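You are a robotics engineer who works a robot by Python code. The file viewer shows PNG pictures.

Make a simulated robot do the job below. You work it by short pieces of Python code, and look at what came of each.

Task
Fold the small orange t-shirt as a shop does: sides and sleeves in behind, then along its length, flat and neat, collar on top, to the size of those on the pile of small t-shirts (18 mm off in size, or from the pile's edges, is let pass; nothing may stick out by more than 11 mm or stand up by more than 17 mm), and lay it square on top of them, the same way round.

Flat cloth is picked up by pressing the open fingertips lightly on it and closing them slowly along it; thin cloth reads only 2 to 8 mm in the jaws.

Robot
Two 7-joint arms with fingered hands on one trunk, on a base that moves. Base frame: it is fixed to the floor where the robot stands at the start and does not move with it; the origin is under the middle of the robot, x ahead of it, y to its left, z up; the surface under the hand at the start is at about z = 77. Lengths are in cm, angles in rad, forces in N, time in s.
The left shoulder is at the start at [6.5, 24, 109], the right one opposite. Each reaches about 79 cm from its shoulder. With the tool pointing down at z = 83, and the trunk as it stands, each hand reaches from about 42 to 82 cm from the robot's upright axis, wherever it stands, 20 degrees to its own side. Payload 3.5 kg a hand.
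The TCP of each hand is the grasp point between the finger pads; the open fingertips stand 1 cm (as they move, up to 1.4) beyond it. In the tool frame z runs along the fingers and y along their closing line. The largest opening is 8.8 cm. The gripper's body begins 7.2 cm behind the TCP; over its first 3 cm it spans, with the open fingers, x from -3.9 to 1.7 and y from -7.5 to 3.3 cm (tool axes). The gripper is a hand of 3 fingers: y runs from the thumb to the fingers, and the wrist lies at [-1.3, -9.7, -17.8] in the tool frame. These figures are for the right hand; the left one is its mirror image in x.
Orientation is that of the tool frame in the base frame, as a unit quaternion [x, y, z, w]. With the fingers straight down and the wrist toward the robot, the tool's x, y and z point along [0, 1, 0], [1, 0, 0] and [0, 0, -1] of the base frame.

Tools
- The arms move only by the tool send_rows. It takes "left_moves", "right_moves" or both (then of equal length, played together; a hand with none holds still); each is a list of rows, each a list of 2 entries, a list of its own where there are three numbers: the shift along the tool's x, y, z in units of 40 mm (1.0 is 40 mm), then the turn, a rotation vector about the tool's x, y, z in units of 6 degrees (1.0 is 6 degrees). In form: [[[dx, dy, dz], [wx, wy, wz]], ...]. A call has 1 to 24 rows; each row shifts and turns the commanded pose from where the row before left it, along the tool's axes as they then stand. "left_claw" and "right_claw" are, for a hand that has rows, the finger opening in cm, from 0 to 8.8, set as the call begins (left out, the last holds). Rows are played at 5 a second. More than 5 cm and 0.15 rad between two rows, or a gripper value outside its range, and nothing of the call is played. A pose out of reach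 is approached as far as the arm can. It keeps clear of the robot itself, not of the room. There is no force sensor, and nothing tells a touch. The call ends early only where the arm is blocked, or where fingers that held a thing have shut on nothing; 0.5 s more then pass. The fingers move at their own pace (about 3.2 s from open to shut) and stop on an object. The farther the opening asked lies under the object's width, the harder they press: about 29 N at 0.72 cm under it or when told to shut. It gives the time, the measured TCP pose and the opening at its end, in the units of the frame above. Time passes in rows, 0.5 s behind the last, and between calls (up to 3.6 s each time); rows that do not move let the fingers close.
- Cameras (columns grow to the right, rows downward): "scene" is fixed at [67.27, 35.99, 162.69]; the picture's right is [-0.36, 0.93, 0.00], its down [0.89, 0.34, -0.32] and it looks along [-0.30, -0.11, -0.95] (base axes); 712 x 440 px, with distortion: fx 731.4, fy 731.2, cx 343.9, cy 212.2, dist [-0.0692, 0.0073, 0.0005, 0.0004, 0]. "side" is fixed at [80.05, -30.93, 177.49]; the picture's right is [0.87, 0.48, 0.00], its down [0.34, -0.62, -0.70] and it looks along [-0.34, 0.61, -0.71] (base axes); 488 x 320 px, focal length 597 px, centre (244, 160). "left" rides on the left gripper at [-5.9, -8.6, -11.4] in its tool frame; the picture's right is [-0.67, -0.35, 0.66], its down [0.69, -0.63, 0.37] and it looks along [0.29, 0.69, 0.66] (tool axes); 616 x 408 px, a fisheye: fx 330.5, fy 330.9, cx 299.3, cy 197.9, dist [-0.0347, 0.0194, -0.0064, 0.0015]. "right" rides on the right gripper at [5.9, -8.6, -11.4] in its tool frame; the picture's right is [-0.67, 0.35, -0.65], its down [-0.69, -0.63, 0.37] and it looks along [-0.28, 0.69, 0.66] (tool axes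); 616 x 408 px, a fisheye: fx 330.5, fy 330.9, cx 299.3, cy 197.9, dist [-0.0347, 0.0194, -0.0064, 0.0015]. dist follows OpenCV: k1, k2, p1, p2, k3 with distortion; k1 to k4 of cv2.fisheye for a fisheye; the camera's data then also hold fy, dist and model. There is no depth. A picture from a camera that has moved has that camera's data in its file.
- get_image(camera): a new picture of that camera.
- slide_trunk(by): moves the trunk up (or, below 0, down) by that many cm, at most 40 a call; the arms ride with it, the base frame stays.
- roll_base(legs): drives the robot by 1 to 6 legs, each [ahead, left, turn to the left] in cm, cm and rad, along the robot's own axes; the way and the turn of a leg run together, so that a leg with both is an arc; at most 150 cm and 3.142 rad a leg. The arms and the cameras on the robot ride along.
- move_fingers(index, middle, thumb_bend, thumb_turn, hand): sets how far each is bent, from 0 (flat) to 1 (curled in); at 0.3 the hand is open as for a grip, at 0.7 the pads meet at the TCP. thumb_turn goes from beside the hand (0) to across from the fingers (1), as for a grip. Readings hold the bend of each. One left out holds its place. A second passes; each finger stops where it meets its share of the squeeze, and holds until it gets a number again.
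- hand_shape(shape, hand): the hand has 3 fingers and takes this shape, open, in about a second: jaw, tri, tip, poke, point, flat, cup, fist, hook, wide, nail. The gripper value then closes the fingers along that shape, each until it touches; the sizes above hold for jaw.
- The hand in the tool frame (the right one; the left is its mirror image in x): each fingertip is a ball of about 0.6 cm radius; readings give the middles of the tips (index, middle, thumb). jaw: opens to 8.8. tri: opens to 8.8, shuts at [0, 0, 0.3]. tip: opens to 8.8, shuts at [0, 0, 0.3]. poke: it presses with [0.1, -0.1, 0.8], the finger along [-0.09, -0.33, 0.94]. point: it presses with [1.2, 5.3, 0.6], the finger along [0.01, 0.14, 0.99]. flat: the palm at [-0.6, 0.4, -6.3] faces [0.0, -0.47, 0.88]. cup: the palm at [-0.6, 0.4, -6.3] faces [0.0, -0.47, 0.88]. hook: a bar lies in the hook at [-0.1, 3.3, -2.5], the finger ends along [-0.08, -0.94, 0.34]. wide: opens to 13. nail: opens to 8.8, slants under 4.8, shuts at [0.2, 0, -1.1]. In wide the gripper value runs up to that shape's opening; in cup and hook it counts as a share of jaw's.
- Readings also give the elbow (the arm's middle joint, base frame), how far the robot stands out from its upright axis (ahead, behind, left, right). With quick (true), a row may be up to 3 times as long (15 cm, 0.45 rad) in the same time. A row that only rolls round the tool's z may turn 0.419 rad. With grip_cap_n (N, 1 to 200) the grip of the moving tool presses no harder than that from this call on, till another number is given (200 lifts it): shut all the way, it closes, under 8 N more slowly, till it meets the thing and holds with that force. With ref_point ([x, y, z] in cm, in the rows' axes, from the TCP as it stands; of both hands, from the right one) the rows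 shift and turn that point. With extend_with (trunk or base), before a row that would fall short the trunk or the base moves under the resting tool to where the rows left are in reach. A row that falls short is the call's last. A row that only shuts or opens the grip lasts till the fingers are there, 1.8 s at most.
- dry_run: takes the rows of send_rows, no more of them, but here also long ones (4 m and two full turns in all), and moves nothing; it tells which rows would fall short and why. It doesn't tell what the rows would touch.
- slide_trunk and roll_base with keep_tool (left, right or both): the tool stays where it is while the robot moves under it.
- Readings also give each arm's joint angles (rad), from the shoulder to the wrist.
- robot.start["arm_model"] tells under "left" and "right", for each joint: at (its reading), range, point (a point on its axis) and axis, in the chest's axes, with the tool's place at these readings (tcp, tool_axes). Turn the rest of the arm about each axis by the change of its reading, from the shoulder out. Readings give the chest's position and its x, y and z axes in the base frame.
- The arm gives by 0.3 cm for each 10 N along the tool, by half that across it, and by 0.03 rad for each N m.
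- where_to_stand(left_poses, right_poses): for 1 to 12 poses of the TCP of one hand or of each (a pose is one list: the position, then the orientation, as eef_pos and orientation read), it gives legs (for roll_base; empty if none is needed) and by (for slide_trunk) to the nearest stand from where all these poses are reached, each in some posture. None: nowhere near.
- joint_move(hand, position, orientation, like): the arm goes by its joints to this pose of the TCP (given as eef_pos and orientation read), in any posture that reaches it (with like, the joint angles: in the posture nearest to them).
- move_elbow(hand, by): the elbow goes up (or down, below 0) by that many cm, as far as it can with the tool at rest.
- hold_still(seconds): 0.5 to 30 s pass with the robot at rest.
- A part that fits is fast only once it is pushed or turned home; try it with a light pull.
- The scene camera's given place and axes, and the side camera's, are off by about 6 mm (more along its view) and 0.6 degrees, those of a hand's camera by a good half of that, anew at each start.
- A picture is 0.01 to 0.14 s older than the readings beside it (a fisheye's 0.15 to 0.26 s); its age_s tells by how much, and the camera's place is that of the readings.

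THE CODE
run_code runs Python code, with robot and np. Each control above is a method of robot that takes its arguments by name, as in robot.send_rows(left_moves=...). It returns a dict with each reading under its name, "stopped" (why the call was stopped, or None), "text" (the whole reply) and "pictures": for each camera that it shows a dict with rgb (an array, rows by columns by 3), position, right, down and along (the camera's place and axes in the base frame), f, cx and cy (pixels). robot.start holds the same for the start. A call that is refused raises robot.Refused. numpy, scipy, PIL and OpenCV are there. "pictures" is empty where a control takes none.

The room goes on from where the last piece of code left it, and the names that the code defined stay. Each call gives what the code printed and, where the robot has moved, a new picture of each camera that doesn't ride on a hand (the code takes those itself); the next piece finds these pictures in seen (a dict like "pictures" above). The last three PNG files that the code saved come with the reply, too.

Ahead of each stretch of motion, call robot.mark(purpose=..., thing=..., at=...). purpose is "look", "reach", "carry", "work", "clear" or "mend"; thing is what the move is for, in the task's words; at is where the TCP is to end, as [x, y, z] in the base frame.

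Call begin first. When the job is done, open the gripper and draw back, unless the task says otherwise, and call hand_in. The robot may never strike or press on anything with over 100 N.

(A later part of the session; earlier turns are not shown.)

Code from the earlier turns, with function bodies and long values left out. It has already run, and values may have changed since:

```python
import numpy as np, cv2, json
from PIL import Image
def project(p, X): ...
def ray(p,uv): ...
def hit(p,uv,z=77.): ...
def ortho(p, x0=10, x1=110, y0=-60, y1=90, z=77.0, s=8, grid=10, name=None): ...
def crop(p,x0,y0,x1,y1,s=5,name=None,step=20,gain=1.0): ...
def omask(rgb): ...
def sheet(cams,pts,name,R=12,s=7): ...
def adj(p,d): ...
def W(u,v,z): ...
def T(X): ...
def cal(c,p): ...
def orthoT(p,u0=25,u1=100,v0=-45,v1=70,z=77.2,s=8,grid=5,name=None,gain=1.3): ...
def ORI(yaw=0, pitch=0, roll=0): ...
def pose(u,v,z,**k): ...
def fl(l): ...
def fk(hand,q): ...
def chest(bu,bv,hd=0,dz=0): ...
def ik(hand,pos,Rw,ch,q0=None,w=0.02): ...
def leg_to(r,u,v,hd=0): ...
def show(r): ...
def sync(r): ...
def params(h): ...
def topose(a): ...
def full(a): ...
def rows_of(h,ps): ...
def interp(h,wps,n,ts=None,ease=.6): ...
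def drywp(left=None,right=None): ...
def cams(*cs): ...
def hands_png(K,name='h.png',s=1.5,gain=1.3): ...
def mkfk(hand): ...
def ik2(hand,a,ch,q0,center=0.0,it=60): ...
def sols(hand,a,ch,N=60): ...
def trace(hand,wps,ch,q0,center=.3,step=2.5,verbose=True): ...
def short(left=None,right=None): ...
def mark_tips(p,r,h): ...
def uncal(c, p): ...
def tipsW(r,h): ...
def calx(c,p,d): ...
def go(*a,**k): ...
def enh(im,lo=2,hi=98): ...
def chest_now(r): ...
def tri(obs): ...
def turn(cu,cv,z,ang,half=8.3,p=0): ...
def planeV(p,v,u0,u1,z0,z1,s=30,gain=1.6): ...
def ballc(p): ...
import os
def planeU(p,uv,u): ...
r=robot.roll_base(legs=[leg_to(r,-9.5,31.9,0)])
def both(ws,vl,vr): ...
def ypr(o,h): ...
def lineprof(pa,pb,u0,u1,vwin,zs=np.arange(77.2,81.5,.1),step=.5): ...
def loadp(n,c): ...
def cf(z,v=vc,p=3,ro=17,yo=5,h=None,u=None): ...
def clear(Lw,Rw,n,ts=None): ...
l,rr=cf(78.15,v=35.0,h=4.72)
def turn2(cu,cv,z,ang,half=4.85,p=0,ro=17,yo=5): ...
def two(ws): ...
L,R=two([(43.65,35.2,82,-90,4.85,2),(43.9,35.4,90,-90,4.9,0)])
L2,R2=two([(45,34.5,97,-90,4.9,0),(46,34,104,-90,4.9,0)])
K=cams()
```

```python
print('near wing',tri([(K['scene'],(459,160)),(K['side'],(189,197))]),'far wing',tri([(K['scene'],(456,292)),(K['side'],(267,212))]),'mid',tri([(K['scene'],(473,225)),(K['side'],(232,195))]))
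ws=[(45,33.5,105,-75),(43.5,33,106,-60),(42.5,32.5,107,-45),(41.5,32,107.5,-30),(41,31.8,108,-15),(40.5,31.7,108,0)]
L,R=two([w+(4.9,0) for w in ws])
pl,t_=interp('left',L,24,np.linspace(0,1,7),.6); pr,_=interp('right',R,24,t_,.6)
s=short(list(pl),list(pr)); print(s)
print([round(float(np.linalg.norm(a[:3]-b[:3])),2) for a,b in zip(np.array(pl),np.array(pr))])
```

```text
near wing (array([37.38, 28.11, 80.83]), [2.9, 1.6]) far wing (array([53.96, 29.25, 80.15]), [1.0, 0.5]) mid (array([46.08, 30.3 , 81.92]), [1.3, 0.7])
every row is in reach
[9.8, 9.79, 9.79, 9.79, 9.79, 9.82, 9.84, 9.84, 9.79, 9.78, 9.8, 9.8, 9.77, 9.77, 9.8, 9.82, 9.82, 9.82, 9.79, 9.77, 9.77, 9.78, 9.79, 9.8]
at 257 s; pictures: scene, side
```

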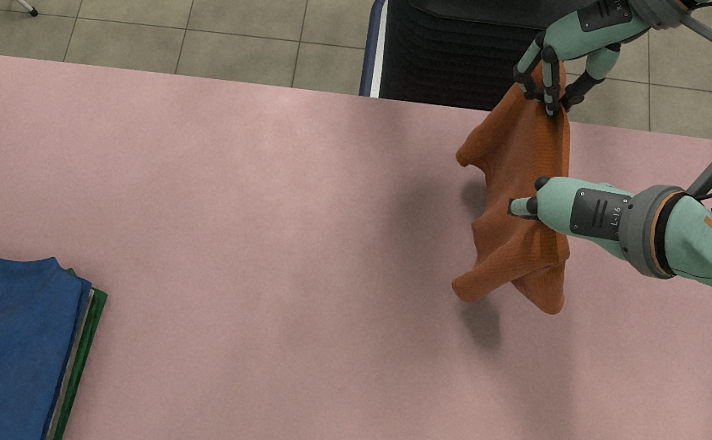

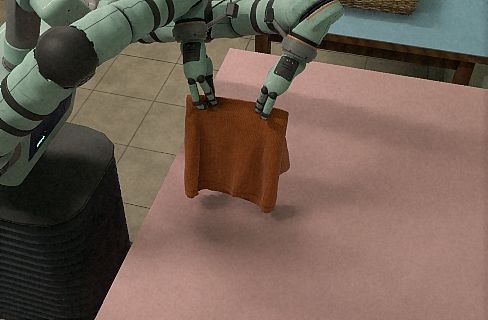

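```python
robot.mark(purpose='carry',thing='small orange t-shirt',at=[float(x) for x in W(79.3,-18.3,85.8)])
go(L,R,n=24,ts=np.linspace(0,1,7),hold=0)
K=cams(); hands_png(K)
crop(K['side'],120,20,330,260,s=4,name='b.png',gain=1.9)
crop(K['scene'],400,0,712,280,s=3,name='a.png',gain=1.7)
```

```text
t 262.1 stopped None
left [ 40.5   36.47 107.98] ypr [ -4.8   0.2 -17.4] open 0.16 bend [0.7, 0.67, 0.72, 1.0] 
    tips [[40.62, 35.81, 107.83], [41.68, 37.14, 107.62], [40.29, 36.87, 107.83]] 
    q [2.168, 1.107, -0.96, 1.967, 2.147, -1.845, 2.025] elb [ 27.   70.  113.7]
right [ 40.34  26.76 107.92] ypr [ 4.8 -0.  16.7] open 0.06 bend [0.68, 0.65, 0.71, 1.0] 
    tips [[40.67, 27.47, 107.75], [41.7, 26.15, 107.62], [39.99, 26.65, 107.7]] 
    q [2.423, 1.206, -1.299, 1.984, -1.923, 1.583, -2.182] elb [ 23.6  -7.4 118.2]
base [-9.7 31.7] 0.2 chest z 100.3
  err left [ 0.   -0.13 -0.02]
  err right [-0.16 -0.04 -0.08]
at 264 s; pictures: scene, side, h.png, b.png, a.png
```

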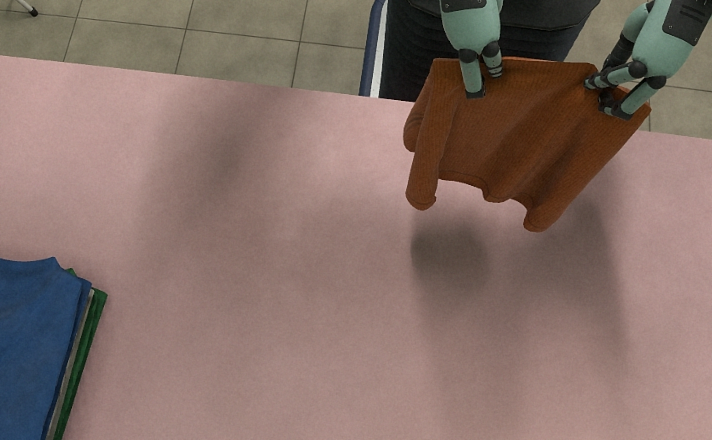

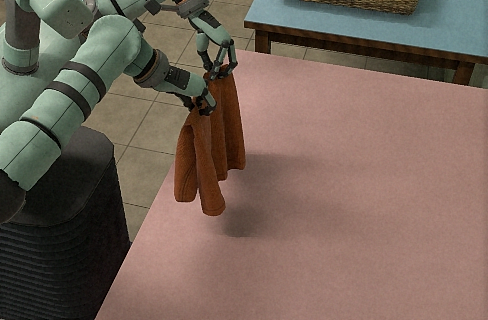

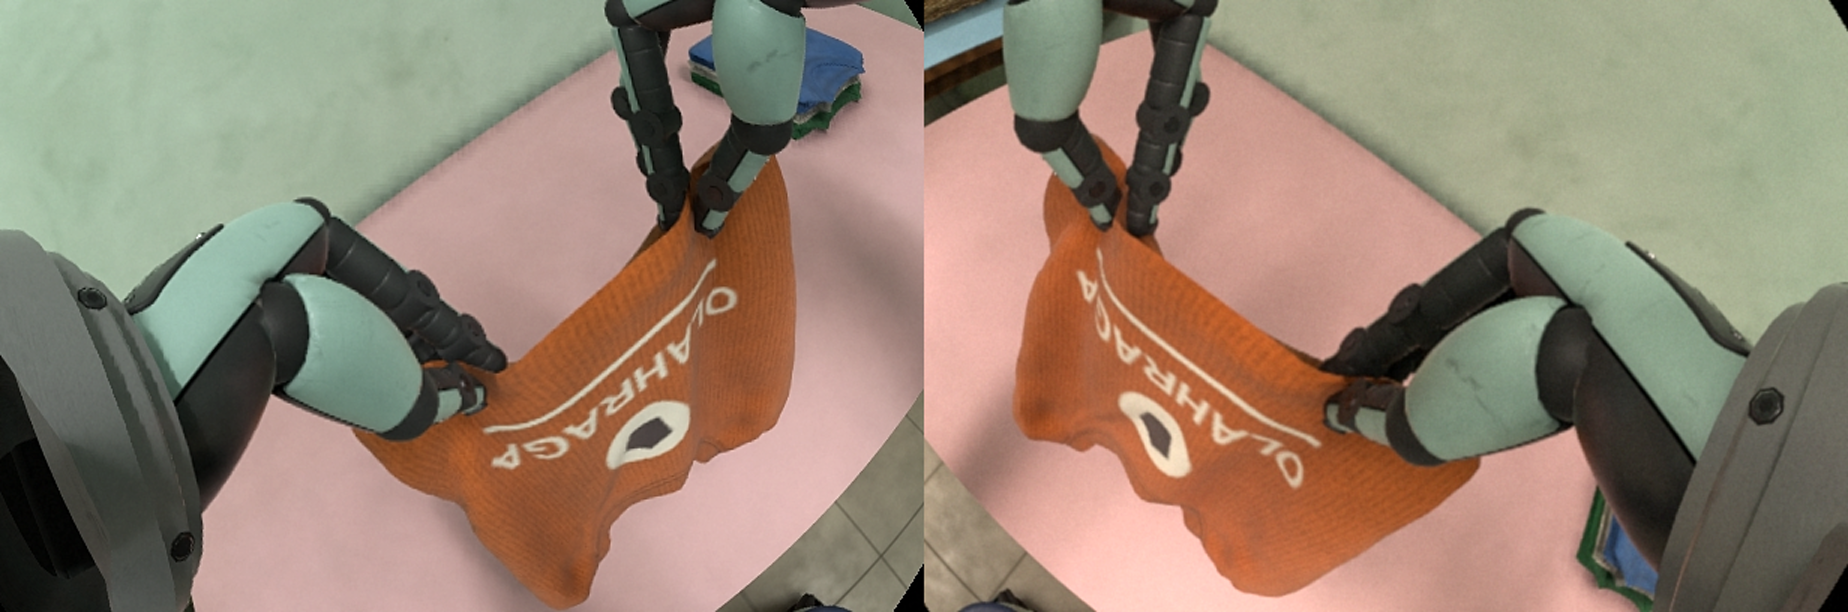

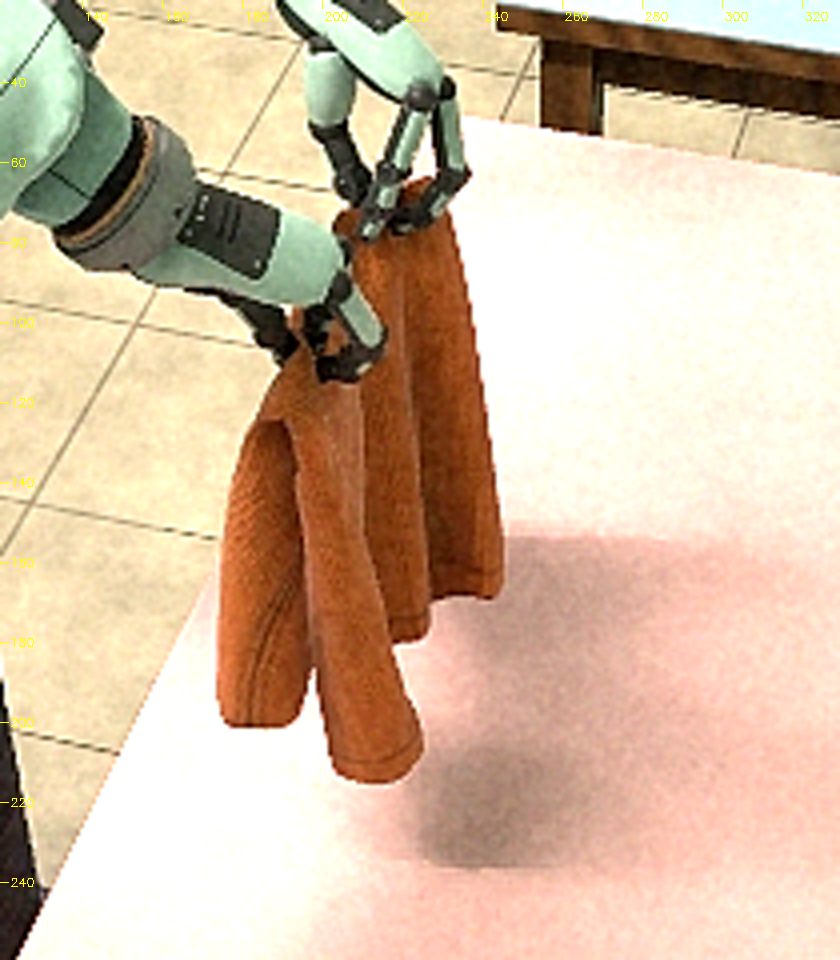

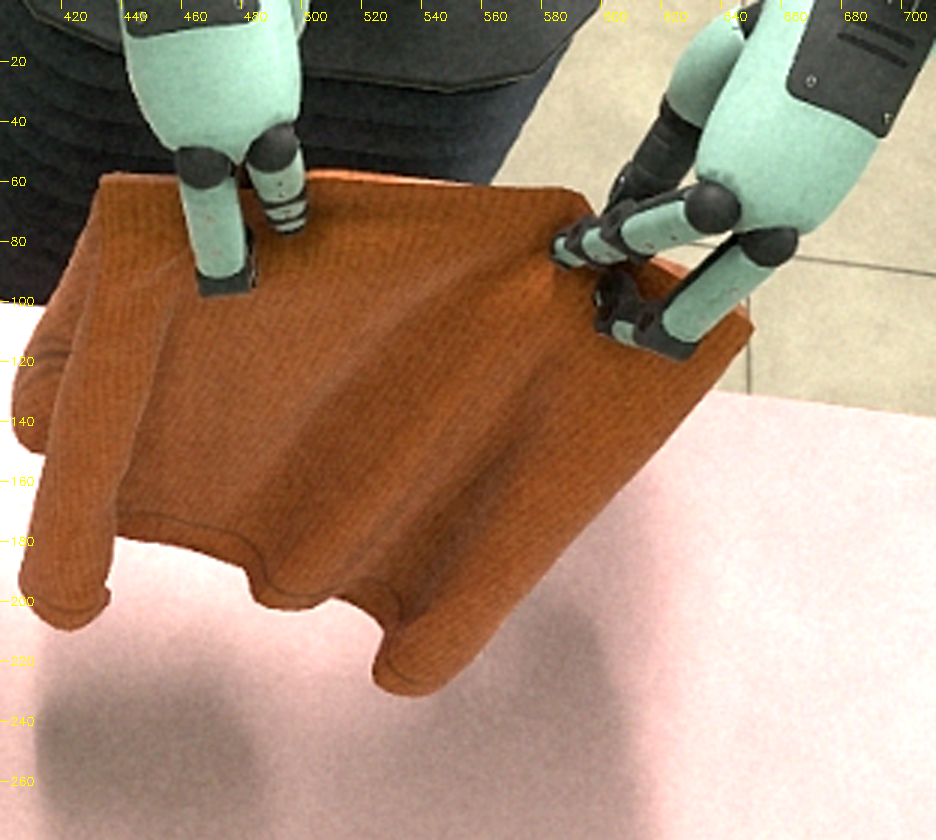

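```python
ns=[int(f[:3]) for f in sorted(os.listdir('pics')) if f.endswith('side.png') and 150<int(f[:3])<215]
th_=[]
for n in ns:
    im=np.array(Image.open(f'pics/{n:03d}_side.png').convert('RGB')).copy(); cv2.putText(im,str(n),(5,20),0,.7,(255,255,0),2); th_.append(im)
print(ns)
th_=th_[-16:]
while len(th_)%4: th_.append(th_[0]*0)
Image.fromarray(np.clip(np.vstack([np.hstack(th_[i:i+4]) for i in range(0,len(th_),4)])*1.3,0,255).astype(np.uint8)).save('a.png')
```

```text
[151, 154, 158, 161, 164, 172, 175, 179, 182, 186, 195, 198, 201, 207, 213]
at 264 s; pictures: a.png
```

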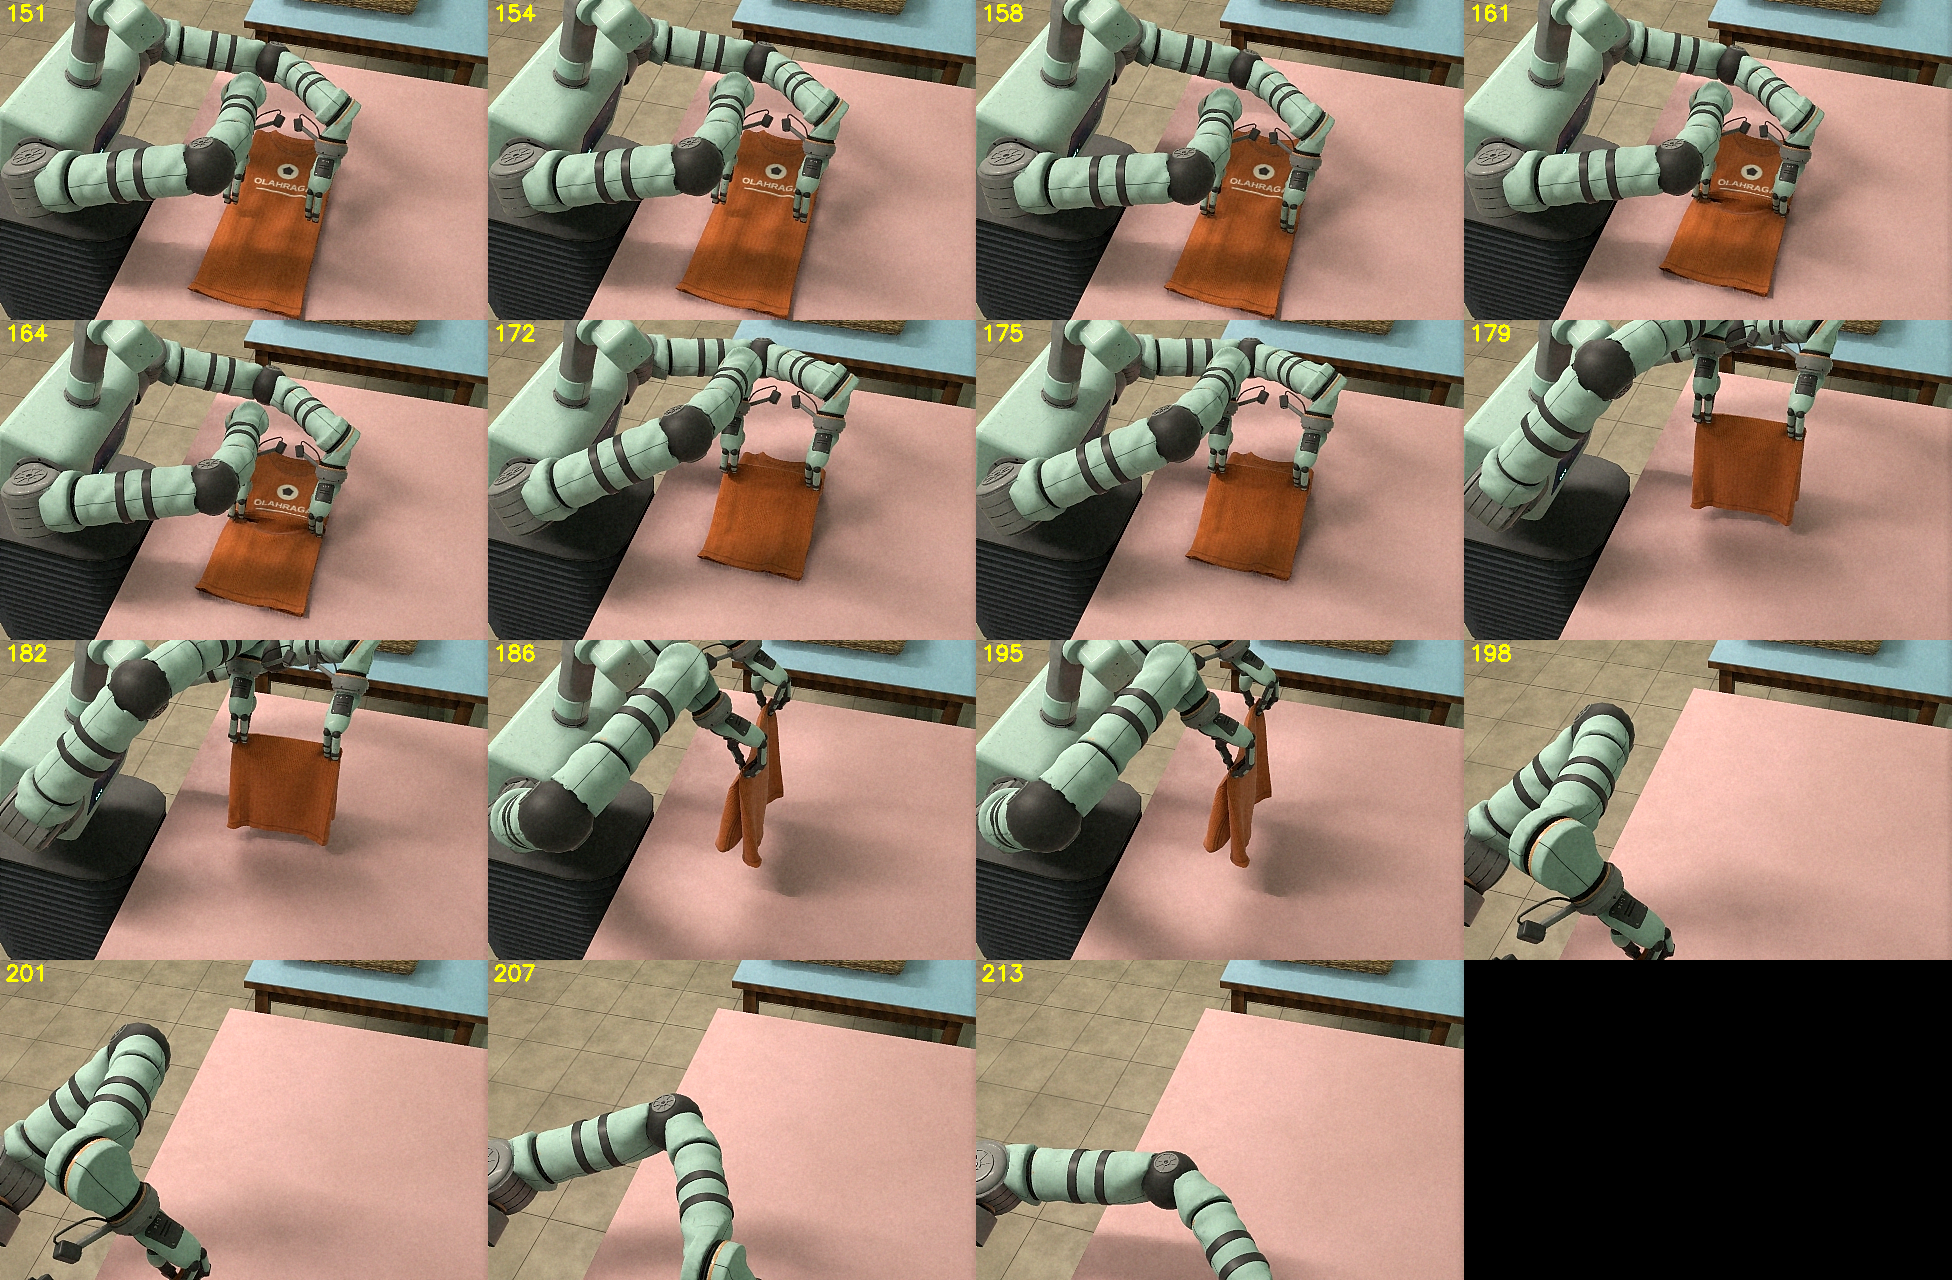

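```python
K=cams()
for nm,a,b in[('L corner',(650,108),(226,64)),('R corner',(434,58),(186,124)),('kink',(592,63),(204,73)),('hem R',(422,209),(213,214)),('hem L',(538,231),(240,168)),('hem mid',(497,202),(222,179))]:
    print(nm,tri([(K['scene'],a),(K['side'],b)]))
crop(K['left'],200,60,560,408,s=3,name='a.png',gain=1.7)
crop(K['right'],40,60,400,408,s=3,name='b.png',gain=1.7)
show(r)
```

```text
L corner (array([ 42.  ,  41.25, 107.2 ]), [1.4, 0.6])
R corner (array([ 40.49,  22.09, 108.06]), [0.4, 0.3])
kink (array([ 39.37,  35.59, 108.74]), [0.2, 0.0])
hem R (array([44.31, 24.23, 81.81]), [5.9, 3.4])
hem L (array([45.79, 37.89, 82.31]), [2.3, 1.2])
hem mid (array([43.31, 32.66, 83.52]), [2.4, 1.2])
t 262.1 stopped None
left [ 40.5   36.47 107.98] ypr [ -4.8   0.2 -17.4] open 0.16 bend [0.7, 0.67, 0.72, 1.0] 
    tips [[40.62, 35.81, 107.83], [41.68, 37.14, 107.62], [40.29, 36.87, 107.83]] 
    q [2.168, 1.107, -0.96, 1.967, 2.147, -1.845, 2.025] elb [ 27.   70.  113.7]
right [ 40.34  26.76 107.92] ypr [ 4.8 -0.  16.7] open 0.06 bend [0.68, 0.65, 0.71, 1.0] 
    tips [[40.67, 27.47, 107.75], [41.7, 26.15, 107.62], [39.99, 26.65, 107.7]] 
    q [2.423, 1.206, -1.299, 1.984, -1.923, 1.583, -2.182] elb [ 23.6  -7.4 118.2]
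base [-9.7 31.7] 0.2 chest z 100.3
at 265 s; pictures: a.png, b.png
```

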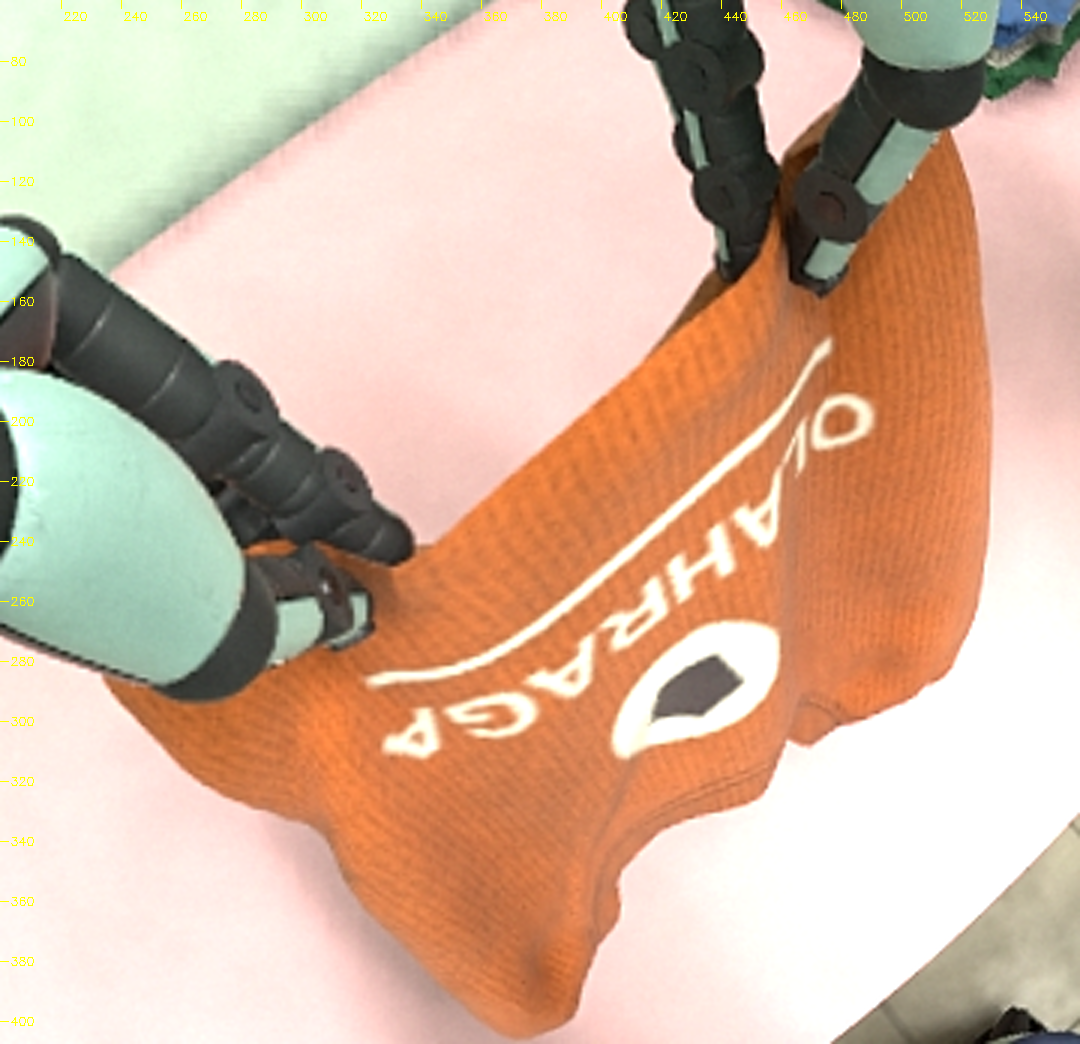

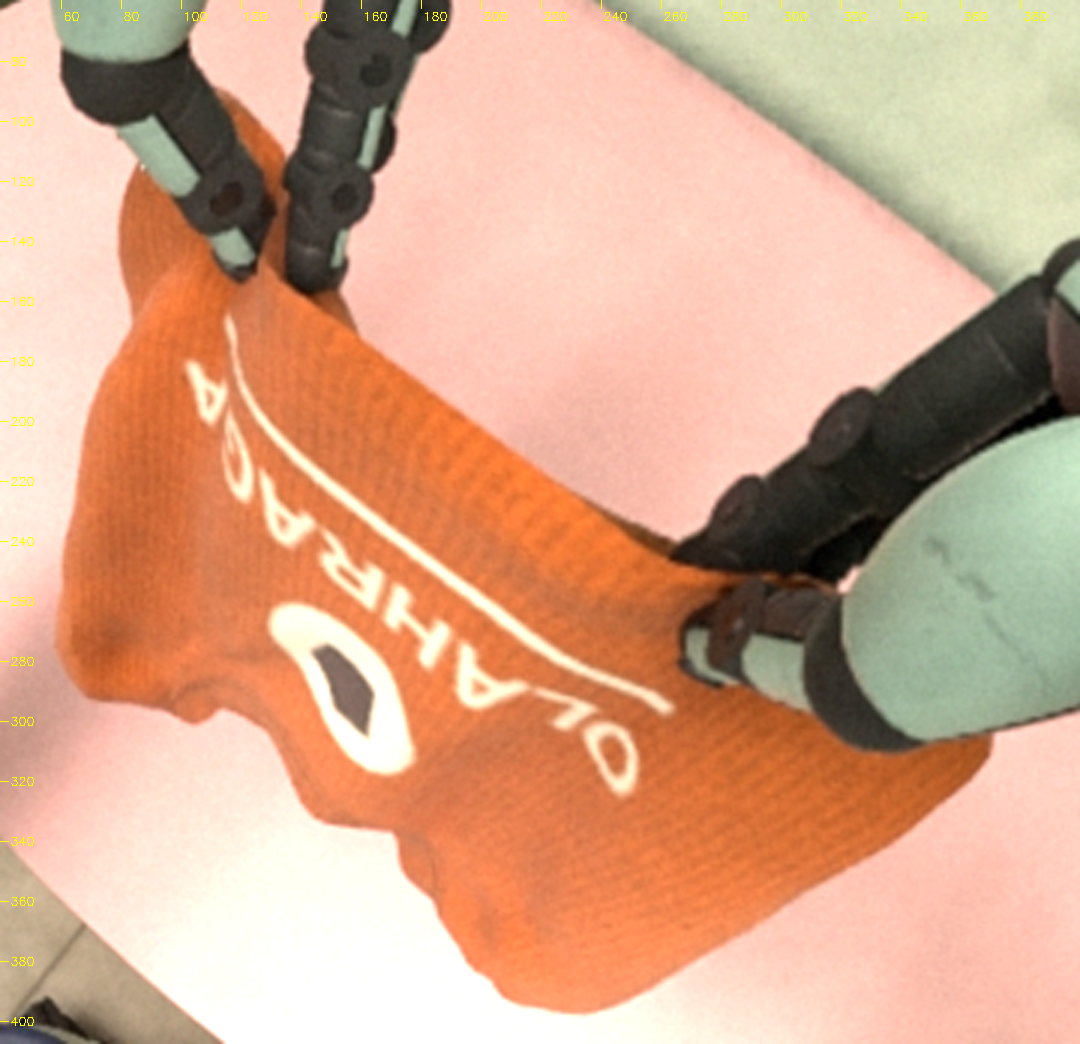

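```python
r=robot.roll_base(legs=[leg_to(r,3.3,-23.0,0)]); sync(r); show(r)
K=cams(); hands_png(K)
def drape(ws,**k): 
    o=[]
    for (u,v,z,ang,p) in ws:
        l,rr=turn2(u,v,z,ang,half=4.85,p=p); l=l[:3]+(l[3]+8,)+l[4:]; o.append((l,rr))
    return [a for a,b in o],[b for a,b in o]
vP=-23.2
ws=[(54,vP,104,-.8,0),(56.5,vP,101.2,-.8,0),(62,vP,98,-.8,0),(68,vP,93.6,-.8,0),(74,vP,89.3,-.8,0),(77.8,vP,87,-.8,2),(79.8,vP,85.7,-.8,4)]
L,R=drape(ws); print(short(L,R)); print(clear(L,R,14))
```

```text
t 268.8 stopped None
left [ 53.5  -17.95 107.96] ypr [ -4.8   0.2 -17.3] open 0.16 bend [0.7, 0.67, 0.72, 1.0] 
    tips [[53.61, -18.62, 107.81], [54.68, -17.28, 107.6], [53.28, -17.55, 107.81]] 
    q [2.168, 1.108, -0.96, 1.967, 2.147, -1.845, 2.023] elb [ 39.9  15.6 113.7]
right [ 53.3  -27.65 107.91] ypr [ 5.1  0.1 17. ] open 0.08 bend [0.68, 0.65, 0.71, 1.0] 
    tips [[53.63, -26.94, 107.74], [54.66, -28.25, 107.61], [52.95, -27.76, 107.69]] 
    q [2.419, 1.208, -1.295, 1.988, -1.923, 1.576, -2.178] elb [ 36.6 -61.8 118.1]
base [  3.6 -22.4] 0.4 chest z 100.3
every row is in reach
[2.3, 1.6, 1.5, 1.5, 1.5, 1.5, 1.5, 1.5, 1.5, 1.5, 1.5, 1.5, 1.5, 1.5]
at 270 s; pictures: scene, side, h.png
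```

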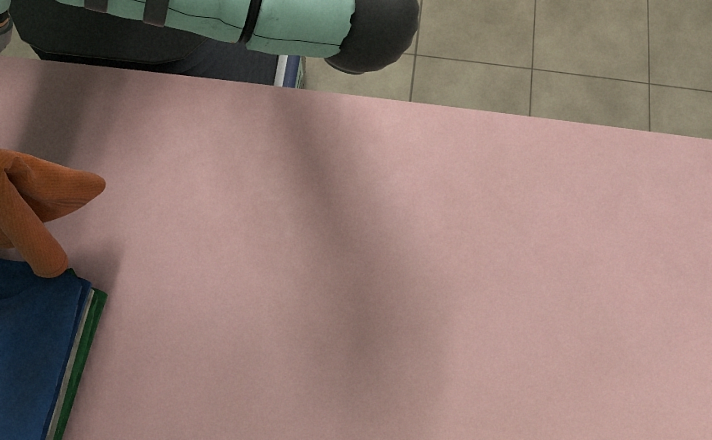

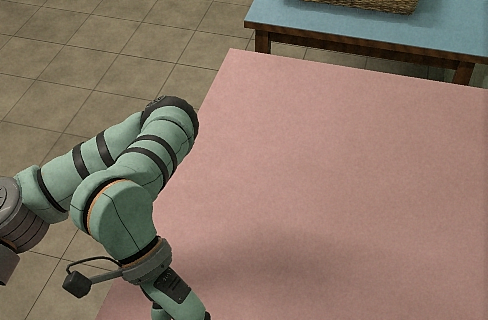

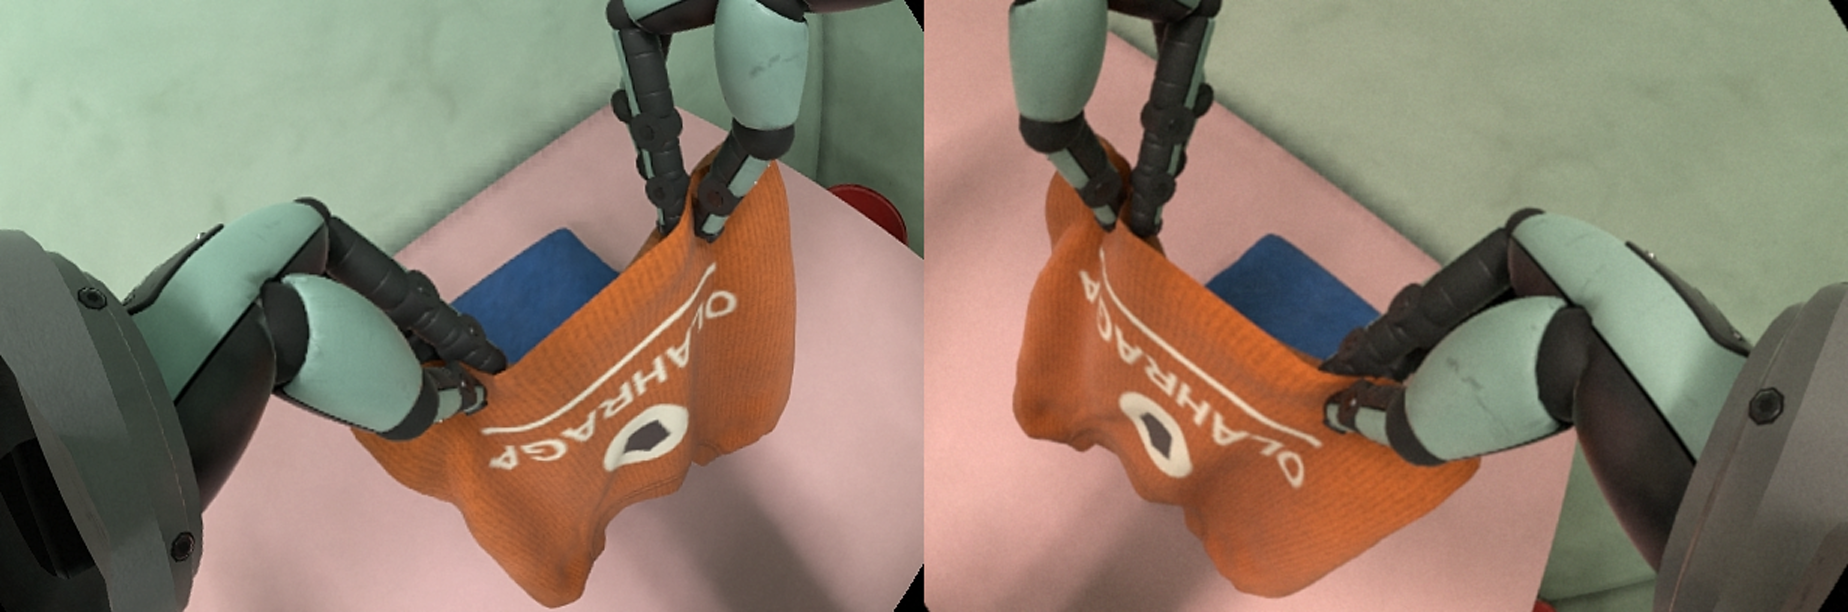

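```python
ws=[(51,vP,106,-.8,0),(51.5,vP,103.9,-.8,0),(57,vP,103.3,-.8,0),(62.5,vP,100.3,-.8,0)]
L,R=drape(ws)
go(L,R,n=20,hold=1)
K=cams(); hands_png(K)
crop(K['scene'],0,140,180,380,s=4,name='a.png',gain=1.8)
```

```text
t 274.4 stopped None
left [ 62.53 -18.42 100.34] ypr [  2.    0.  -17.3] open 0.0 bend [0.71, 0.66, 0.73, 1.0] 
    tips [[62.46, -19.05, 100.35], [63.82, -17.7, 100.05], [62.48, -17.93, 100.23]] 
    q [1.99, 0.984, -1.033, 1.813, 1.833, -1.735, 1.965] elb [ 43.2  13.6 108.6]
right [ 62.41 -27.93 100.36] ypr [ 4.3  0.2 17.1] open 0.08 bend [0.68, 0.65, 0.71, 1.0] 
    tips [[62.75, -27.23, 100.19], [63.77, -28.55, 100.06], [62.06, -28.04, 100.14]] 
    q [2.211, 1.124, -1.367, 1.833, -2.039, 1.374, -2.201] elb [ 40.3 -60.8 113.6]
base [  3.6 -22.4] 0.4 chest z 100.14
  err left [-0.04 -0.07  0.04]
  err right [-0.02  0.12  0.06]
at 275 s; pictures: scene, side, h.png, a.png
```

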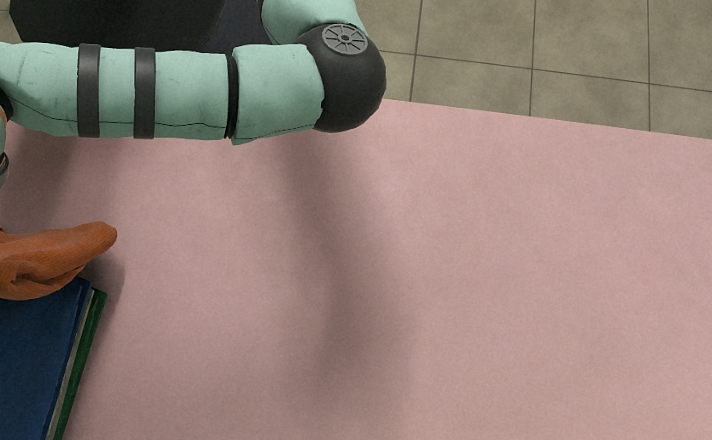

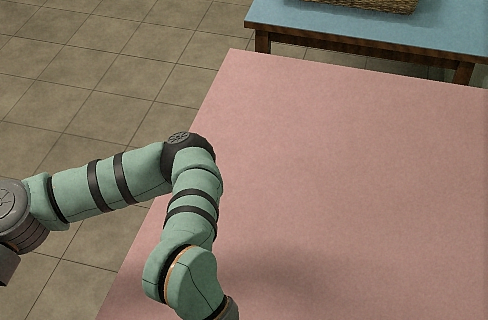

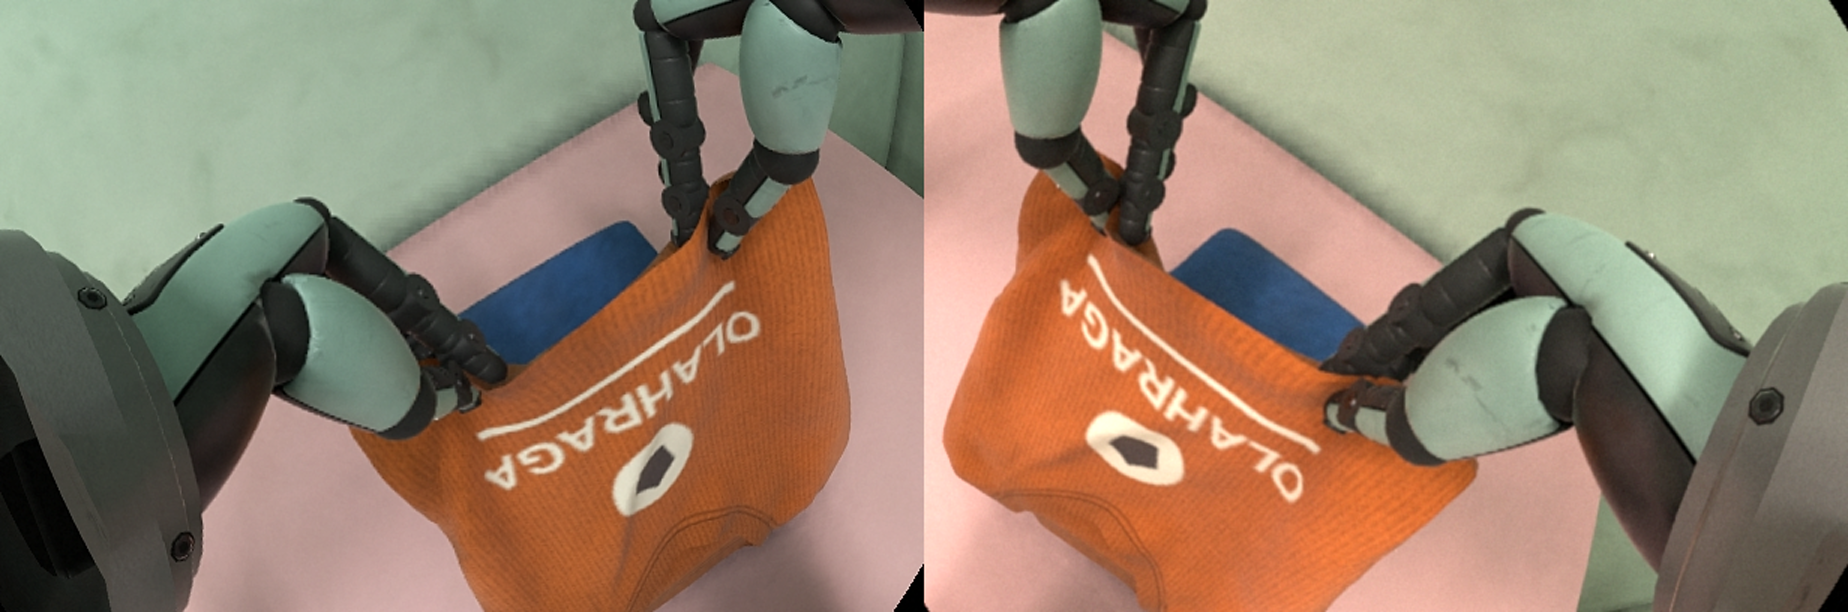

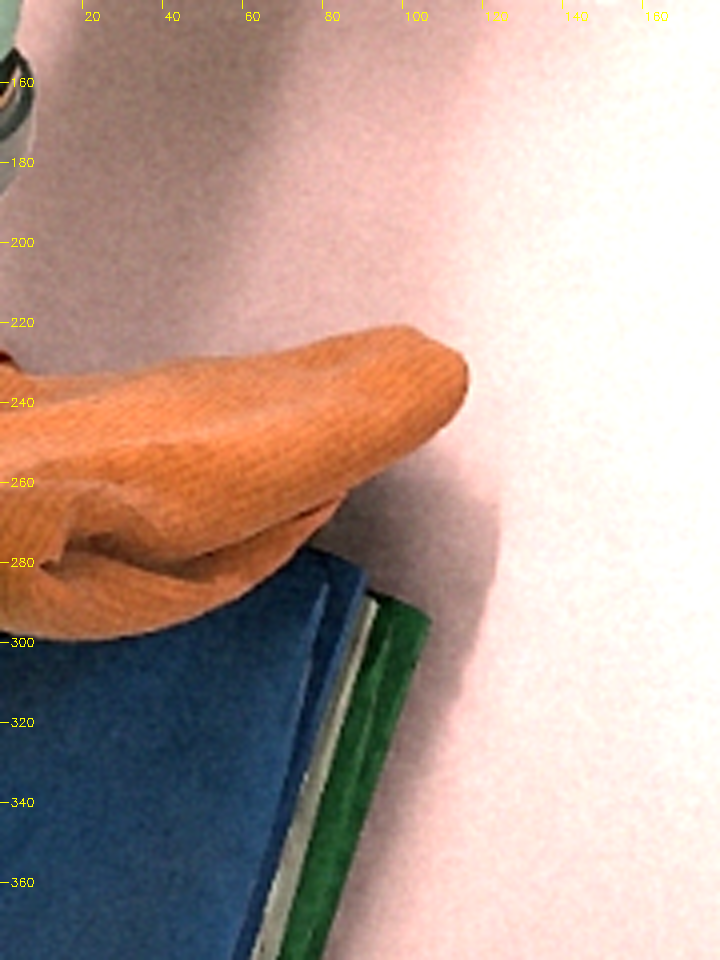

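```python
ws=[(68.5,vP,95.2,-.8,0),(74,vP,90.2,-.8,0),(77.3,vP,87.4,-.8,0)]
L,R=drape(ws)
go(L,R,n=18,hold=1)
K=cams(); hands_png(K)
crop(K['scene'],0,200,180,440,s=4,name='a.png',gain=1.8)
bl,br=ballc(K['left']),ballc(K['right']); print(bl,br)
if bl and br: print('ball',tri([(K['left'],bl),(K['right'],br)]))
```

```text
t 278.9 stopped None
left [ 77.35 -18.42  87.44] ypr [  2.    0.  -17.3] open 0.0 bend [0.72, 0.66, 0.73, 1.0] 
    tips [[77.28, -19.05, 87.45], [78.64, -17.7, 87.15], [77.25, -17.83, 87.25]] 
    q [1.758, 0.686, -1.033, 1.204, 1.461, -1.349, 1.436] elb [46.4  7.5 99.7]
right [ 77.26 -27.9   87.42] ypr [ 4.3  0.1 17.2] open 0.1 bend [0.68, 0.65, 0.71, 1.0] 
    tips [[77.6, -27.19, 87.25], [78.61, -28.52, 87.12], [76.91, -28.0, 87.2]] 
    q [1.936, 0.805, -1.41, 1.215, -2.007, 1.047, -2.452] elb [ 46.  -54.2 104.8]
base [  3.6 -22.4] 0.4 chest z 100.14
  err left [-0.02 -0.06  0.04]
  err right [0.03 0.15 0.02]
(470.81929462168154, 367.7129523372351) (70.53490380840203, 330.6821358460934)
ball (array([ 69.14, -22.09,  84.97]), [0.1, 0.1])
at 279 s; pictures: scene, side, h.png, a.png
```

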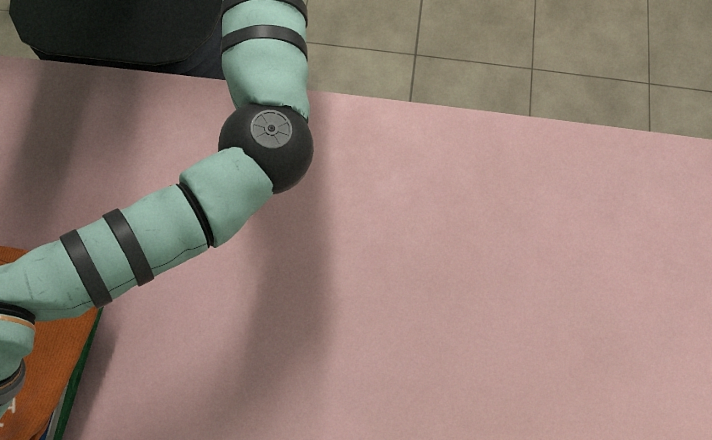

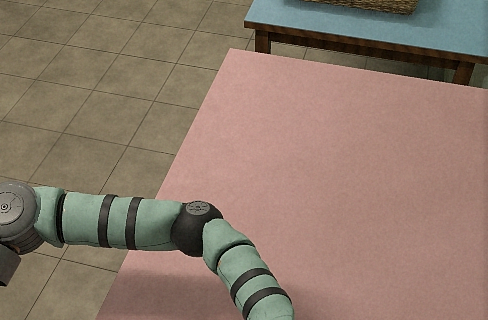

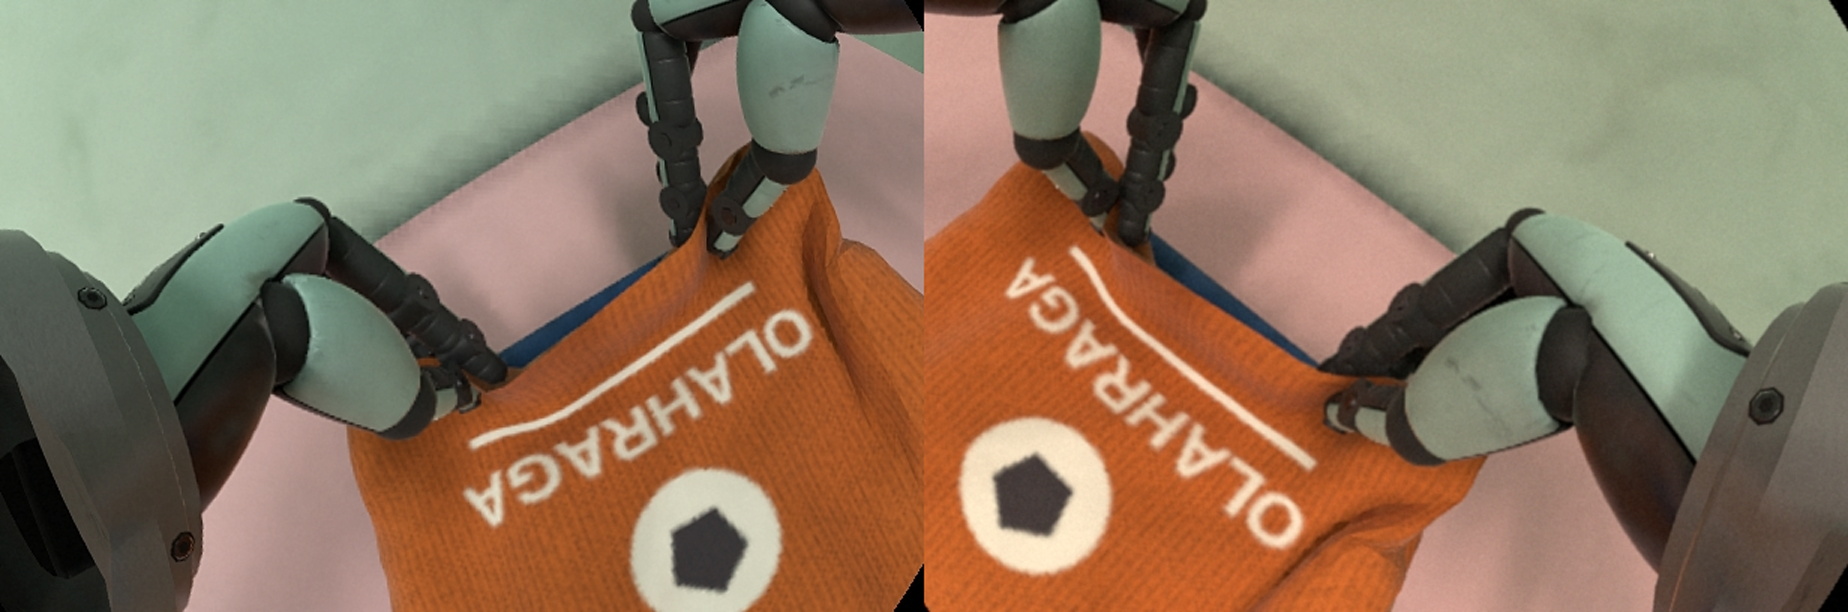

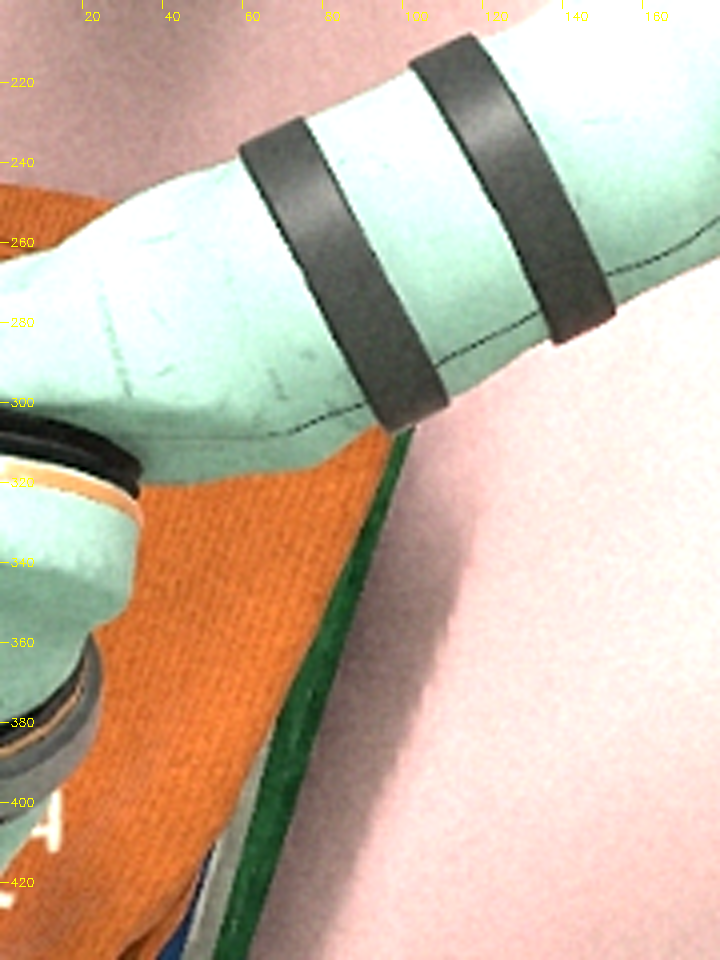

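```python
a=orthoT(K['left'],52,86,-40,-6,z=84.8,s=20,grid=2,gain=1.6)
b=orthoT(K['right'],52,86,-40,-6,z=84.8,s=20,grid=2,gain=1.6)
c=orthoT(K['scene'],52,86,-40,-6,z=84.6,s=20,grid=2,gain=1.6)
Image.fromarray(np.hstack([a,b,c])).save('a.png')
crop(K['left'],440,80,616,330,s=4,name='b.png',gain=1.7)
crop(K['right'],220,230,420,408,s=4,name='c.png',gain=1.7)
print(T(K['left']['position']),T(K['right']['position']))
```

```text
[ 68.36957501 -20.79613736 100.34906013] [ 68.95616881 -26.29071444  99.87462378]
at 279 s; pictures: b.png, c.png
```

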